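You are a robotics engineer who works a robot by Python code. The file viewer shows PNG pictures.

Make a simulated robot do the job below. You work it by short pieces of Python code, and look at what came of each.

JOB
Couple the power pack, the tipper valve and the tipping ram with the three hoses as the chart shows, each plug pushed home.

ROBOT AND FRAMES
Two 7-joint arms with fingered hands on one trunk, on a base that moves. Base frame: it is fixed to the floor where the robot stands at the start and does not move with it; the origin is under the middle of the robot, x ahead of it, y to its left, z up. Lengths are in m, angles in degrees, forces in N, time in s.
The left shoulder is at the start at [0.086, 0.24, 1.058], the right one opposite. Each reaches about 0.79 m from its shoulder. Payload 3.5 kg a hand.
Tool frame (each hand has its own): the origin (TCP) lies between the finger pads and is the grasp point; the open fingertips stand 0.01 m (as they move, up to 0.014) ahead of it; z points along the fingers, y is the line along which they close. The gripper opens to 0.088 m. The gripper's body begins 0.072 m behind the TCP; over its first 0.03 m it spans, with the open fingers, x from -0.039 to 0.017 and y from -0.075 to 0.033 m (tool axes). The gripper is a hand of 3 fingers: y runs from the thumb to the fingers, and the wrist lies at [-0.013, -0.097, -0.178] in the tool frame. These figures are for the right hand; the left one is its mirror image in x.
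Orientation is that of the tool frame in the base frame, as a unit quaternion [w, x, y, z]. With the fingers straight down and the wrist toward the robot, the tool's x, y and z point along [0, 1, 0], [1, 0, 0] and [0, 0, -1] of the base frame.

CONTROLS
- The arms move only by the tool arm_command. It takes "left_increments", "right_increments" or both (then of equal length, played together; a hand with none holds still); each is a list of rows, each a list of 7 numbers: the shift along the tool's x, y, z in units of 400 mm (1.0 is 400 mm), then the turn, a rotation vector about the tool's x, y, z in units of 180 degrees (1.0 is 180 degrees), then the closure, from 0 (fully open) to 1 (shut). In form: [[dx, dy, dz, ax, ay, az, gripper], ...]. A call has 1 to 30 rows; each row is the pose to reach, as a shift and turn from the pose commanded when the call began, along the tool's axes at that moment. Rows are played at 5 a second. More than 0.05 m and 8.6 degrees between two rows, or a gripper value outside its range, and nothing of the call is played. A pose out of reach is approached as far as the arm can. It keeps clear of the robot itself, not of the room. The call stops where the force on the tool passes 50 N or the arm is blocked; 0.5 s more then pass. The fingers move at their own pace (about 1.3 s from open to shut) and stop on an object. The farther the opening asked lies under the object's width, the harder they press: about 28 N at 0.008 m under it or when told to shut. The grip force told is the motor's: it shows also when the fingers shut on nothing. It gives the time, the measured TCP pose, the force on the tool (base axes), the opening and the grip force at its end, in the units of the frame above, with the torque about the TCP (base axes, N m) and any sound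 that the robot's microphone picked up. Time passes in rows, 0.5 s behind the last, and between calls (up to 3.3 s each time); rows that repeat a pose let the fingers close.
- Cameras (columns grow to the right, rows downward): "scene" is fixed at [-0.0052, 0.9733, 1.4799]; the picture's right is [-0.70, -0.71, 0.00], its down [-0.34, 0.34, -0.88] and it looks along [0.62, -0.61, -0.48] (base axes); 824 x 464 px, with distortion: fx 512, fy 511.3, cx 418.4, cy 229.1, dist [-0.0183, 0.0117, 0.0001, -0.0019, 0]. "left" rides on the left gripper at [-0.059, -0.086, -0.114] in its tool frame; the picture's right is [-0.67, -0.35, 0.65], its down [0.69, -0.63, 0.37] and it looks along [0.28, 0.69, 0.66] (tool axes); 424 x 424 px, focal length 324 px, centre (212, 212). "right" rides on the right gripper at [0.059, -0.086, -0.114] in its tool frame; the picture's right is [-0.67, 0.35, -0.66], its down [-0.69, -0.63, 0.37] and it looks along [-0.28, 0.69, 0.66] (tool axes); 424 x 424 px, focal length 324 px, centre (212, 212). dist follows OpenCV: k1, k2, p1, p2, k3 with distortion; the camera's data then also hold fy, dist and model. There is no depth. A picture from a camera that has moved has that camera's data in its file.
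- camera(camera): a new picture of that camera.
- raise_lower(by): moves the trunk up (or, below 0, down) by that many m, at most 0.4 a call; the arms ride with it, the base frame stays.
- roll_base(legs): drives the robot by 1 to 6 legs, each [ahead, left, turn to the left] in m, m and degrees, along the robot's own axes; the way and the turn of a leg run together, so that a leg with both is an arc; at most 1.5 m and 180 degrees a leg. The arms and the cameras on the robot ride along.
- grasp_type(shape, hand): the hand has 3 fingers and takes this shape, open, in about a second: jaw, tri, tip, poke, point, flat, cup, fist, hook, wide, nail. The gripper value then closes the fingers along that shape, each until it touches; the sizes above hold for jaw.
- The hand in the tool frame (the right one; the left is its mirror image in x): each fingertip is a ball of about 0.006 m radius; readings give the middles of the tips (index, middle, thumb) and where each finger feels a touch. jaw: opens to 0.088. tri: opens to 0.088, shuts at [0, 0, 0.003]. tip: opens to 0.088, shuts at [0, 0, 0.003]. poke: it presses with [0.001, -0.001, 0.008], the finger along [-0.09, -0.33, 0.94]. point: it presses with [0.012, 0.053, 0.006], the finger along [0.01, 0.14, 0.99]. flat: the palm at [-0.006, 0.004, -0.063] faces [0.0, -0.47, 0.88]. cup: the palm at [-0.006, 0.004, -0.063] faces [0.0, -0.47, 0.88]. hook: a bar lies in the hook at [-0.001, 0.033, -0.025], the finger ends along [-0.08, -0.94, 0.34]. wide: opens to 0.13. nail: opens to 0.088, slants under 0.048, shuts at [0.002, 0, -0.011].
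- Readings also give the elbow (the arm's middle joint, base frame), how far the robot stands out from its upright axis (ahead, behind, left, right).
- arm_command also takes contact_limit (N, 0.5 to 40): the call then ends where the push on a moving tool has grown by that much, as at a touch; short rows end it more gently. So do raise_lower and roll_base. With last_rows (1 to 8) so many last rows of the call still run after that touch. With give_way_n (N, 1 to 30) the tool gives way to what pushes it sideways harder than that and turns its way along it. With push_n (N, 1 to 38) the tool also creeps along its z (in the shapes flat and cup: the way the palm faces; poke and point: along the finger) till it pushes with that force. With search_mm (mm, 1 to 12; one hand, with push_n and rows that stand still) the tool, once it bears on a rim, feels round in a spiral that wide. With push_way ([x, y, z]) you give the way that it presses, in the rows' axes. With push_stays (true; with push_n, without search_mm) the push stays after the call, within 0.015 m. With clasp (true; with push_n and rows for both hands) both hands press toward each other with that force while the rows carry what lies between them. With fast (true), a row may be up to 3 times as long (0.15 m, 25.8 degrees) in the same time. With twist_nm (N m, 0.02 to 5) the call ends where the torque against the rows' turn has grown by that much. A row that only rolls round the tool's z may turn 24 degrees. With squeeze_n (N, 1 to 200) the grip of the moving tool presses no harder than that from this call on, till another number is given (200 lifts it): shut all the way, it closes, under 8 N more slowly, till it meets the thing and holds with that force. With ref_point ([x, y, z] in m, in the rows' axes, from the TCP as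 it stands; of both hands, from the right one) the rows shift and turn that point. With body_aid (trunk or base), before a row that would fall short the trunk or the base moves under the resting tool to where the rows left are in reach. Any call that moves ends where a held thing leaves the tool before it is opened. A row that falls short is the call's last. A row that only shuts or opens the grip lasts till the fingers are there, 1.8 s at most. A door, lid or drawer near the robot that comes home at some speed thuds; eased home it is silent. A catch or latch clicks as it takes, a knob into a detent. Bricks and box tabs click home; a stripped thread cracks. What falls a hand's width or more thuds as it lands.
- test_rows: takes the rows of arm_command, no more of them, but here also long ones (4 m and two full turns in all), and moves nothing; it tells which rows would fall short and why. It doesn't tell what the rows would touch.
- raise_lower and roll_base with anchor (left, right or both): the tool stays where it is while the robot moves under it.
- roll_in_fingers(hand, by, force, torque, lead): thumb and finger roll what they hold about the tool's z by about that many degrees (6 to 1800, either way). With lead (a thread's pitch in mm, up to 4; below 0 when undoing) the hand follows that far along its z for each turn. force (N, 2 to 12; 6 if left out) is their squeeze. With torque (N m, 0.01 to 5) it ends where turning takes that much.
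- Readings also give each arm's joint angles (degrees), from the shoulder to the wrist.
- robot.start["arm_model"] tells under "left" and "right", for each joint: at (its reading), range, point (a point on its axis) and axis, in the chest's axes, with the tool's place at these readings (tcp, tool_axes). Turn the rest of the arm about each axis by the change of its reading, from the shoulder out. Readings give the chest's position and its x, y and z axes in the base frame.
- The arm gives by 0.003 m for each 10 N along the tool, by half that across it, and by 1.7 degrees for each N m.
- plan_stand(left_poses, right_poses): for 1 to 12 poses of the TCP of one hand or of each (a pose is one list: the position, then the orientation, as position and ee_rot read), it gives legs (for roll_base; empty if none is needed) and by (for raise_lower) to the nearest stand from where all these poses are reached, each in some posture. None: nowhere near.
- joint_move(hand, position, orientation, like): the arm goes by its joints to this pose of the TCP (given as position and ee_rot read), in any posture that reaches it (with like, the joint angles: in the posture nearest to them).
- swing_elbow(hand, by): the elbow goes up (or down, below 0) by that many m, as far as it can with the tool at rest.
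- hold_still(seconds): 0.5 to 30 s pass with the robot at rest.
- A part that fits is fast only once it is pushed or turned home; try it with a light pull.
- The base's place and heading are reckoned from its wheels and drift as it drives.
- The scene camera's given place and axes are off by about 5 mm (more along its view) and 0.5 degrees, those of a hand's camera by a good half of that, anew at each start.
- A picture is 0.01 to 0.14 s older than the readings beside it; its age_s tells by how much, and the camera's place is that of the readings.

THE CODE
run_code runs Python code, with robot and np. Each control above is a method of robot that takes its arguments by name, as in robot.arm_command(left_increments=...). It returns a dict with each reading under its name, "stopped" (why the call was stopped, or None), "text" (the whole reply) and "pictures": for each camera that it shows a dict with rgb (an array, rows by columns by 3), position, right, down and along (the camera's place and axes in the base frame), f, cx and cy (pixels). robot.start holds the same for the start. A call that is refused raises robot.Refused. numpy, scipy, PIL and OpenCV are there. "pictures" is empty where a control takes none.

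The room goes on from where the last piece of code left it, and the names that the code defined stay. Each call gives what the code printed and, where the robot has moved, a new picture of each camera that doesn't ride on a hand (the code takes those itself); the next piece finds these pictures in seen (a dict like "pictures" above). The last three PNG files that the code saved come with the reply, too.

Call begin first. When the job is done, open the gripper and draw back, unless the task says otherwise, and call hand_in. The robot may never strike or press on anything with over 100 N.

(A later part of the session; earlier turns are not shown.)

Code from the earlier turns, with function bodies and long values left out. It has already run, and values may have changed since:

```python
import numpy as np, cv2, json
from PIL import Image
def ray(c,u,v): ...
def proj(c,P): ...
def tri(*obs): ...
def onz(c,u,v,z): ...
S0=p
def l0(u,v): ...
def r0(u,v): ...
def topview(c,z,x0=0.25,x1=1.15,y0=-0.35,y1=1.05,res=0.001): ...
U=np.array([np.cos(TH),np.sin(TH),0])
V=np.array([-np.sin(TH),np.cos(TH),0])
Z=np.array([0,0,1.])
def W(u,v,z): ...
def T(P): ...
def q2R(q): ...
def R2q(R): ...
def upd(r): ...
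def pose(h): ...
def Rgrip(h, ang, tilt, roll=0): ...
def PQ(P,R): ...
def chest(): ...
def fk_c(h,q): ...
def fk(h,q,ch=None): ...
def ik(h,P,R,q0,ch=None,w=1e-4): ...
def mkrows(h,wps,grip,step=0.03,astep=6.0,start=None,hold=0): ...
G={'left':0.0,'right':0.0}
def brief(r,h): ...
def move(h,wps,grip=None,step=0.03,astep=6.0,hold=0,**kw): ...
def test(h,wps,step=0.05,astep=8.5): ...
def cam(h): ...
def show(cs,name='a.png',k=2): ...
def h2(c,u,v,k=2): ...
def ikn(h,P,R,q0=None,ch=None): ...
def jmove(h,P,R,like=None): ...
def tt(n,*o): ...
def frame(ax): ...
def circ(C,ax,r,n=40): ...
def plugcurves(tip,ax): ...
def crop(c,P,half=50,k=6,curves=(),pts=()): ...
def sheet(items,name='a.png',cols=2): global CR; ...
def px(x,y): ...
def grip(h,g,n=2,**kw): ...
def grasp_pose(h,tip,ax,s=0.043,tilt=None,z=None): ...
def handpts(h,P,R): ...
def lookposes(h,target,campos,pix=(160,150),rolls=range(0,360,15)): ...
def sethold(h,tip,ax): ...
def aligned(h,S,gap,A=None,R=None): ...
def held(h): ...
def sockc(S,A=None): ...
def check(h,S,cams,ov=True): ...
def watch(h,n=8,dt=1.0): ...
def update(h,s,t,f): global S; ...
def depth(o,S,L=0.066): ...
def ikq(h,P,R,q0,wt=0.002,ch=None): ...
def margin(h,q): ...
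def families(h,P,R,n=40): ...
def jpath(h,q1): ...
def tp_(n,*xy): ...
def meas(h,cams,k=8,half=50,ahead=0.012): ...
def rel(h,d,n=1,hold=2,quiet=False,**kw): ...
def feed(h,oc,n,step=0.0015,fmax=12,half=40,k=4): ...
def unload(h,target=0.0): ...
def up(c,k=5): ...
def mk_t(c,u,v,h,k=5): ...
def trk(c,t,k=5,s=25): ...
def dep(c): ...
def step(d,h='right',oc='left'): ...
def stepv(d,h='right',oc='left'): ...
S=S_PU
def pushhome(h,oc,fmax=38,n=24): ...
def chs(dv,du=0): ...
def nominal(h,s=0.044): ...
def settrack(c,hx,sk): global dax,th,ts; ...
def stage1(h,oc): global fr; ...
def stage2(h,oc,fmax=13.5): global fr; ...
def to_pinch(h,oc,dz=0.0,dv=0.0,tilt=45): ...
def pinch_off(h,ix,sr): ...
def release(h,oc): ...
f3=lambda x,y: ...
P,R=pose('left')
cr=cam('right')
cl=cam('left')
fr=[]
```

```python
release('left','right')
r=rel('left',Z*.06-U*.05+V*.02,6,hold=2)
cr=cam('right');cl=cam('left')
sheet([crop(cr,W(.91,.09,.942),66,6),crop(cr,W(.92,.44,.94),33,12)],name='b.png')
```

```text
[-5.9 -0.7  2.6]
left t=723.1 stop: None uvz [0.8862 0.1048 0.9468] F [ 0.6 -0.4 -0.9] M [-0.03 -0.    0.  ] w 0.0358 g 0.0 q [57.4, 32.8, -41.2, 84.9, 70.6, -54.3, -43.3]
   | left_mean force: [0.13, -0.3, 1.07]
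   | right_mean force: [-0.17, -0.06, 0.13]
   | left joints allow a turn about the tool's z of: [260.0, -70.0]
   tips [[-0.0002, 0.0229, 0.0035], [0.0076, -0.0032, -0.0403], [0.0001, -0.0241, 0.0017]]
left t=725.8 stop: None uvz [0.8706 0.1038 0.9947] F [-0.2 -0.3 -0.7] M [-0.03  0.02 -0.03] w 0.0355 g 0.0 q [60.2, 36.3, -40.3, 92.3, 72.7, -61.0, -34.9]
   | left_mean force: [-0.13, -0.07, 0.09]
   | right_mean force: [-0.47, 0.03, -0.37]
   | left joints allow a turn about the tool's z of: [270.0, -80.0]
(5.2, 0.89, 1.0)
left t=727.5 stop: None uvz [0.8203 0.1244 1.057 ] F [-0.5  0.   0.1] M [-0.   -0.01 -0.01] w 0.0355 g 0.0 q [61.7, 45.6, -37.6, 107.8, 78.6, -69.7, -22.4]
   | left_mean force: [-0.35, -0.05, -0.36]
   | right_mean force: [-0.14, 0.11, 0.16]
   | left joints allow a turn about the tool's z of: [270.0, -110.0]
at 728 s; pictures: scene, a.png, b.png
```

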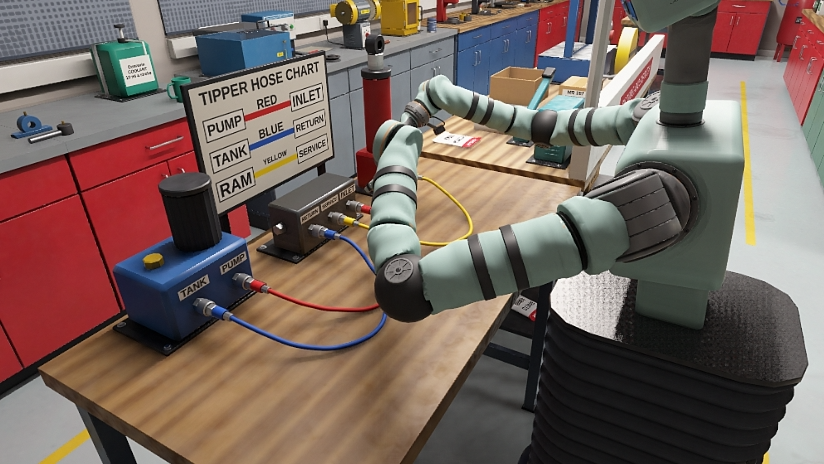

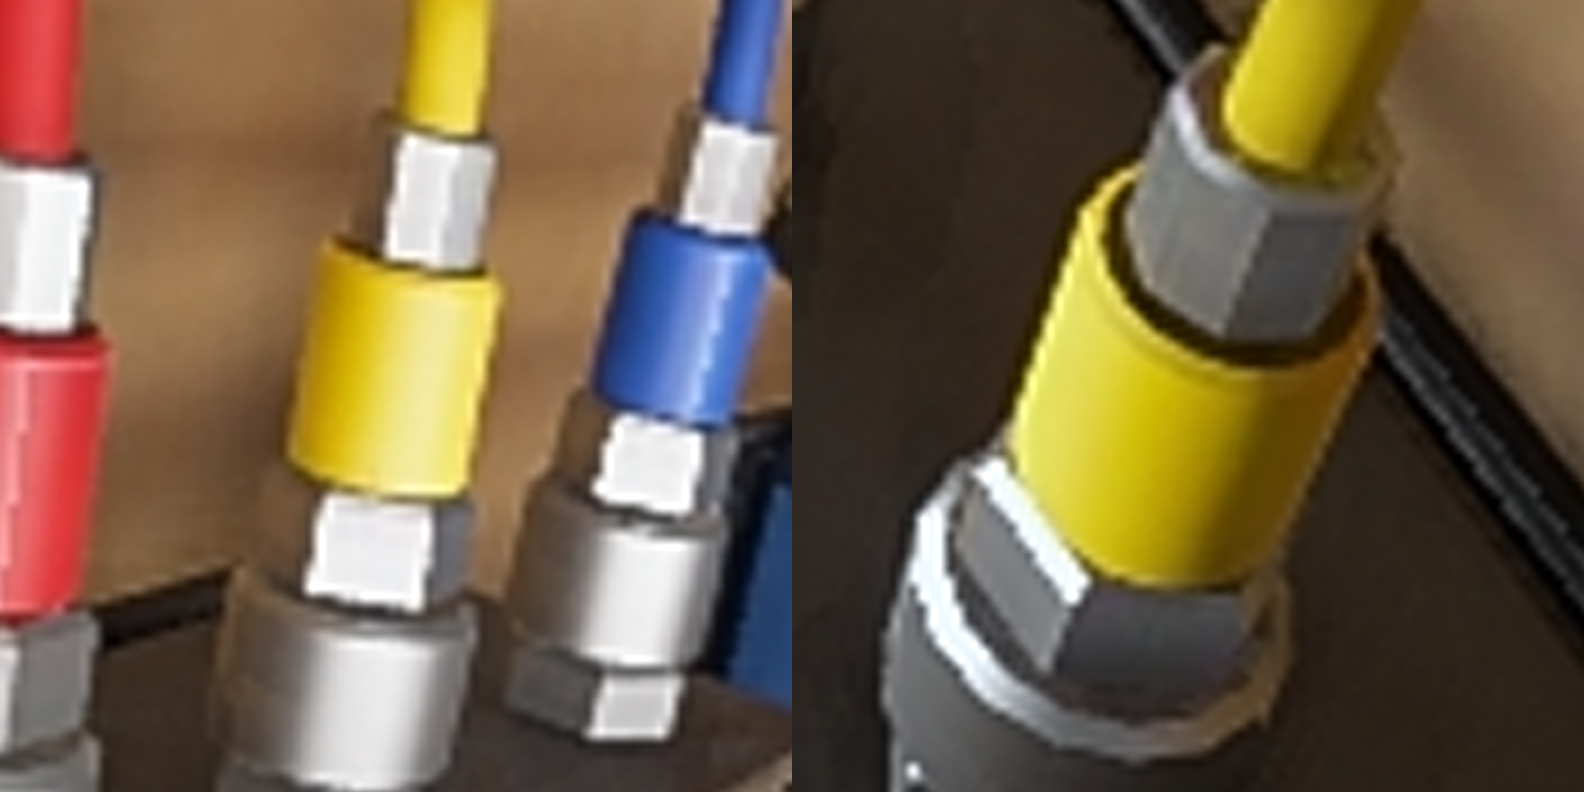

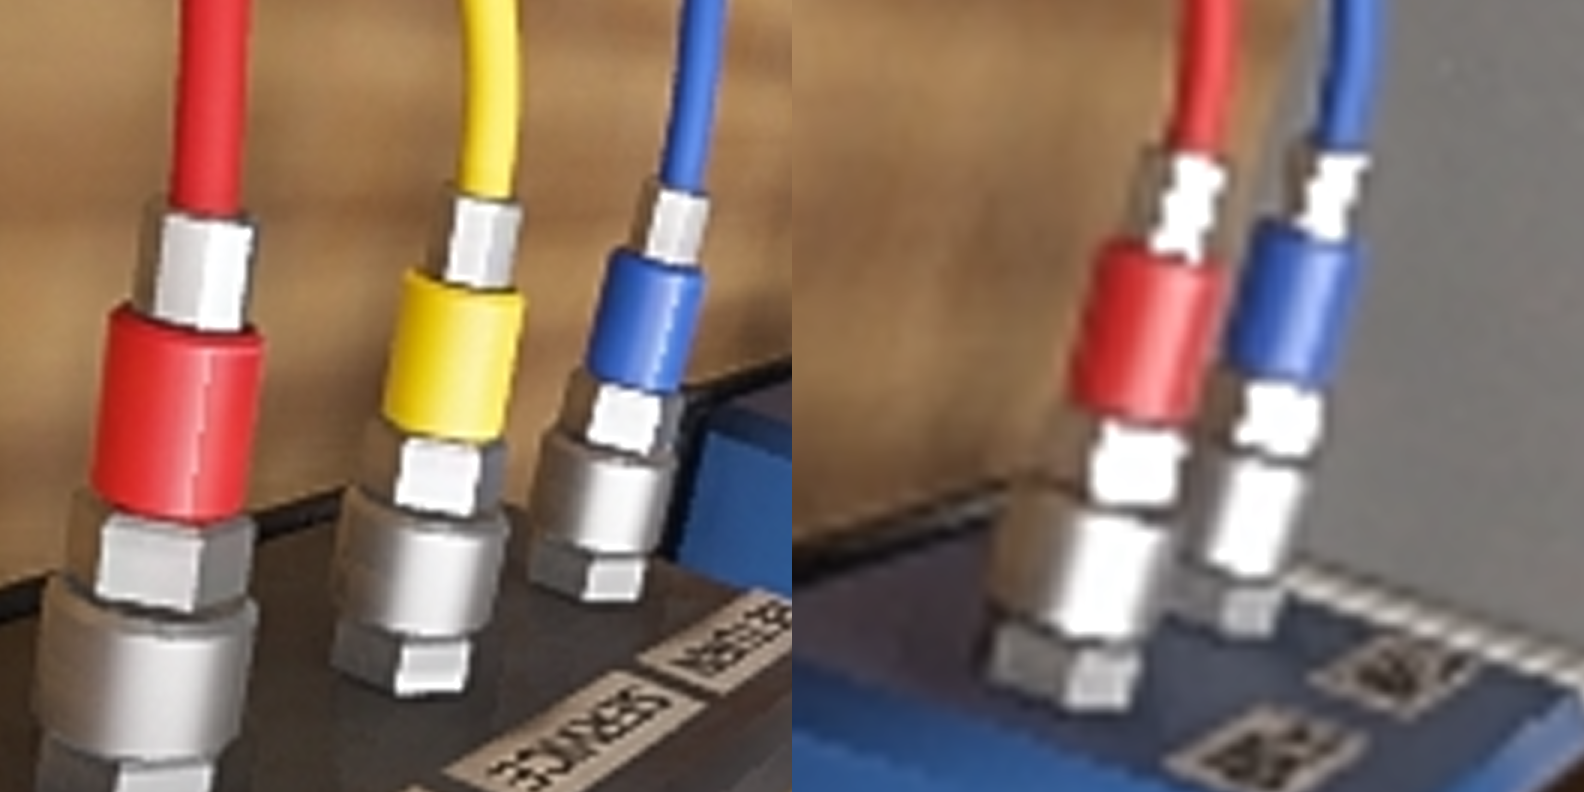

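```python
P,R=pose('right')
r=move('right',[(P+W(-.08,-.06,.06),R)],step=.015,hold=1,contact_limit=6)
P,R=pose('left')
r=move('left',[(P+W(-.02,.10,.05),R)],step=.015,hold=1,contact_limit=6)
cl=cam('left')
for h in ('left','right'):
    r=upd(robot.grasp_type(shape='jaw',hand=h));G[h]=0
r=upd(robot.roll_base(legs=[[-.40,0,0]]));brief(r,'right');brief(r,'left')
s2=cam('scene')
sheet([crop(cl,W(.91,-.192,.942),36,11),crop(s2,W(.91,-.05,.942),66,6)])
Image.fromarray(np.vstack([S0['rgb'],s2['rgb']])).save('b.png')
```

```text
right t=732.6 stop: None uvz [ 0.8342 -0.0973  1.1086] F [-0.4 -0.2  0.4] M [0.02 0.   0.02] w 0.0095 g 0.1 q [60.2, 55.1, -25.9, 95.7, 118.9, -76.3, -69.8]
   | right joints allow a turn about the tool's z of: [150.0, -240.0]
left t=737.8 stop: None uvz [0.8011 0.2236 1.105 ] F [-0.1  0.4  0.7] M [-0.03  0.02  0.01] w 0.0355 g 0.1 q [56.4, 62.3, -26.9, 112.7, 97.1, -69.7, -31.8]
   | left joints allow a turn about the tool's z of: [210.0, -150.0]
right t=742.6 stop: None uvz [ 0.4446 -0.1027  1.1098] F [-0.3  0.1 -0.1] M [ 0.03 -0.01  0.  ] w 0.0806 g 0.0 q [60.2, 55.1, -25.9, 95.6, 119.0, -76.4, -69.8]
left t=742.6 stop: None uvz [0.413  0.2197 1.1049] F [-0.2 -0.1  1.5] M [-0.01 -0.05  0.01] w 0.0798 g 0.1 q [56.4, 62.3, -26.8, 112.8, 97.1, -69.7, -31.7]
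at 743 s; pictures: scene, a.png, b.png
```

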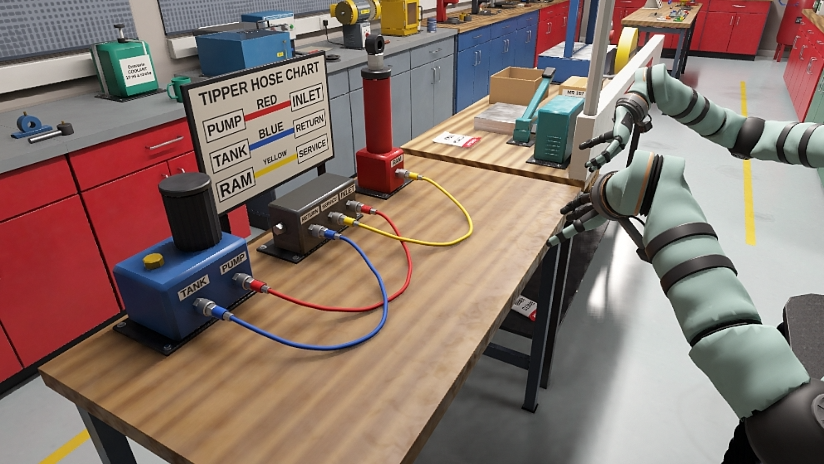

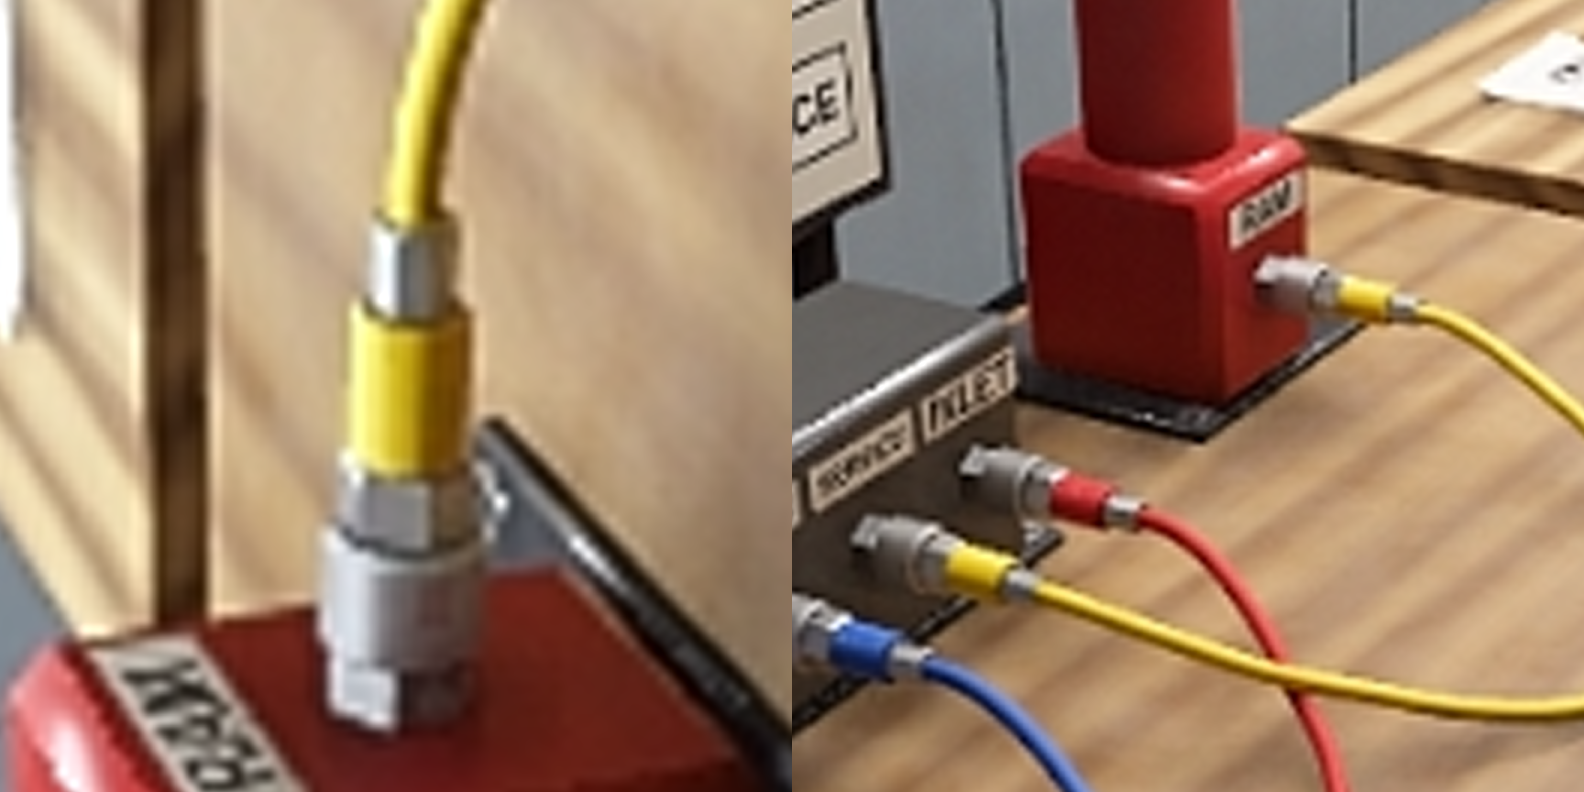

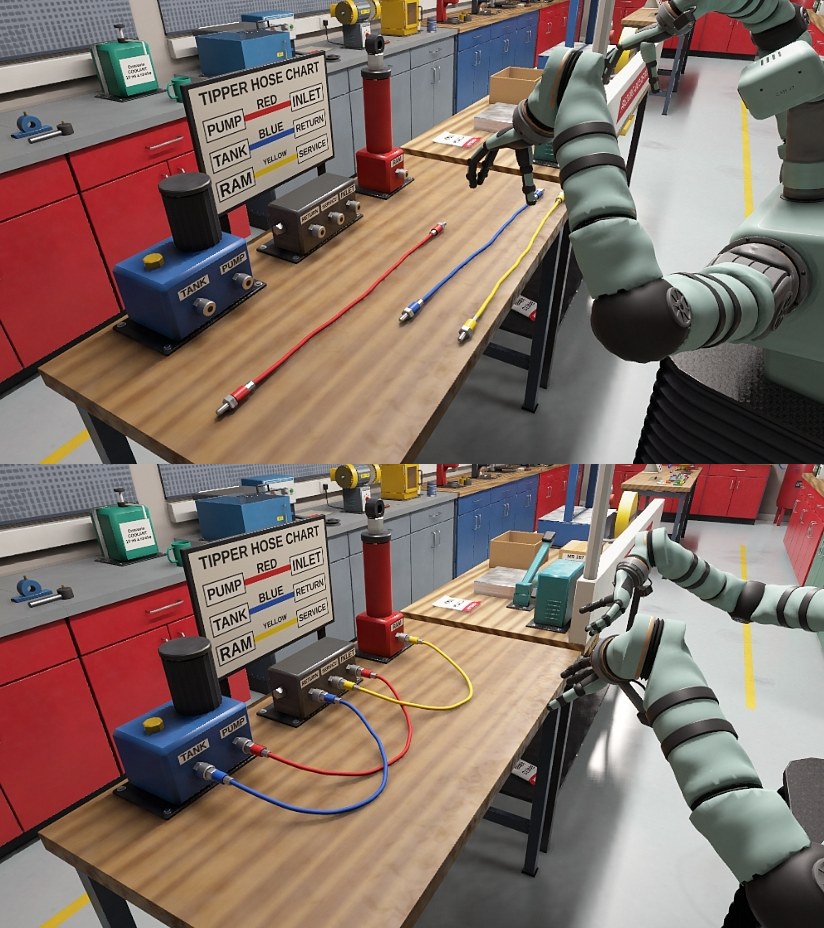

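Request:
hand_in()

```text
Handed in.
```

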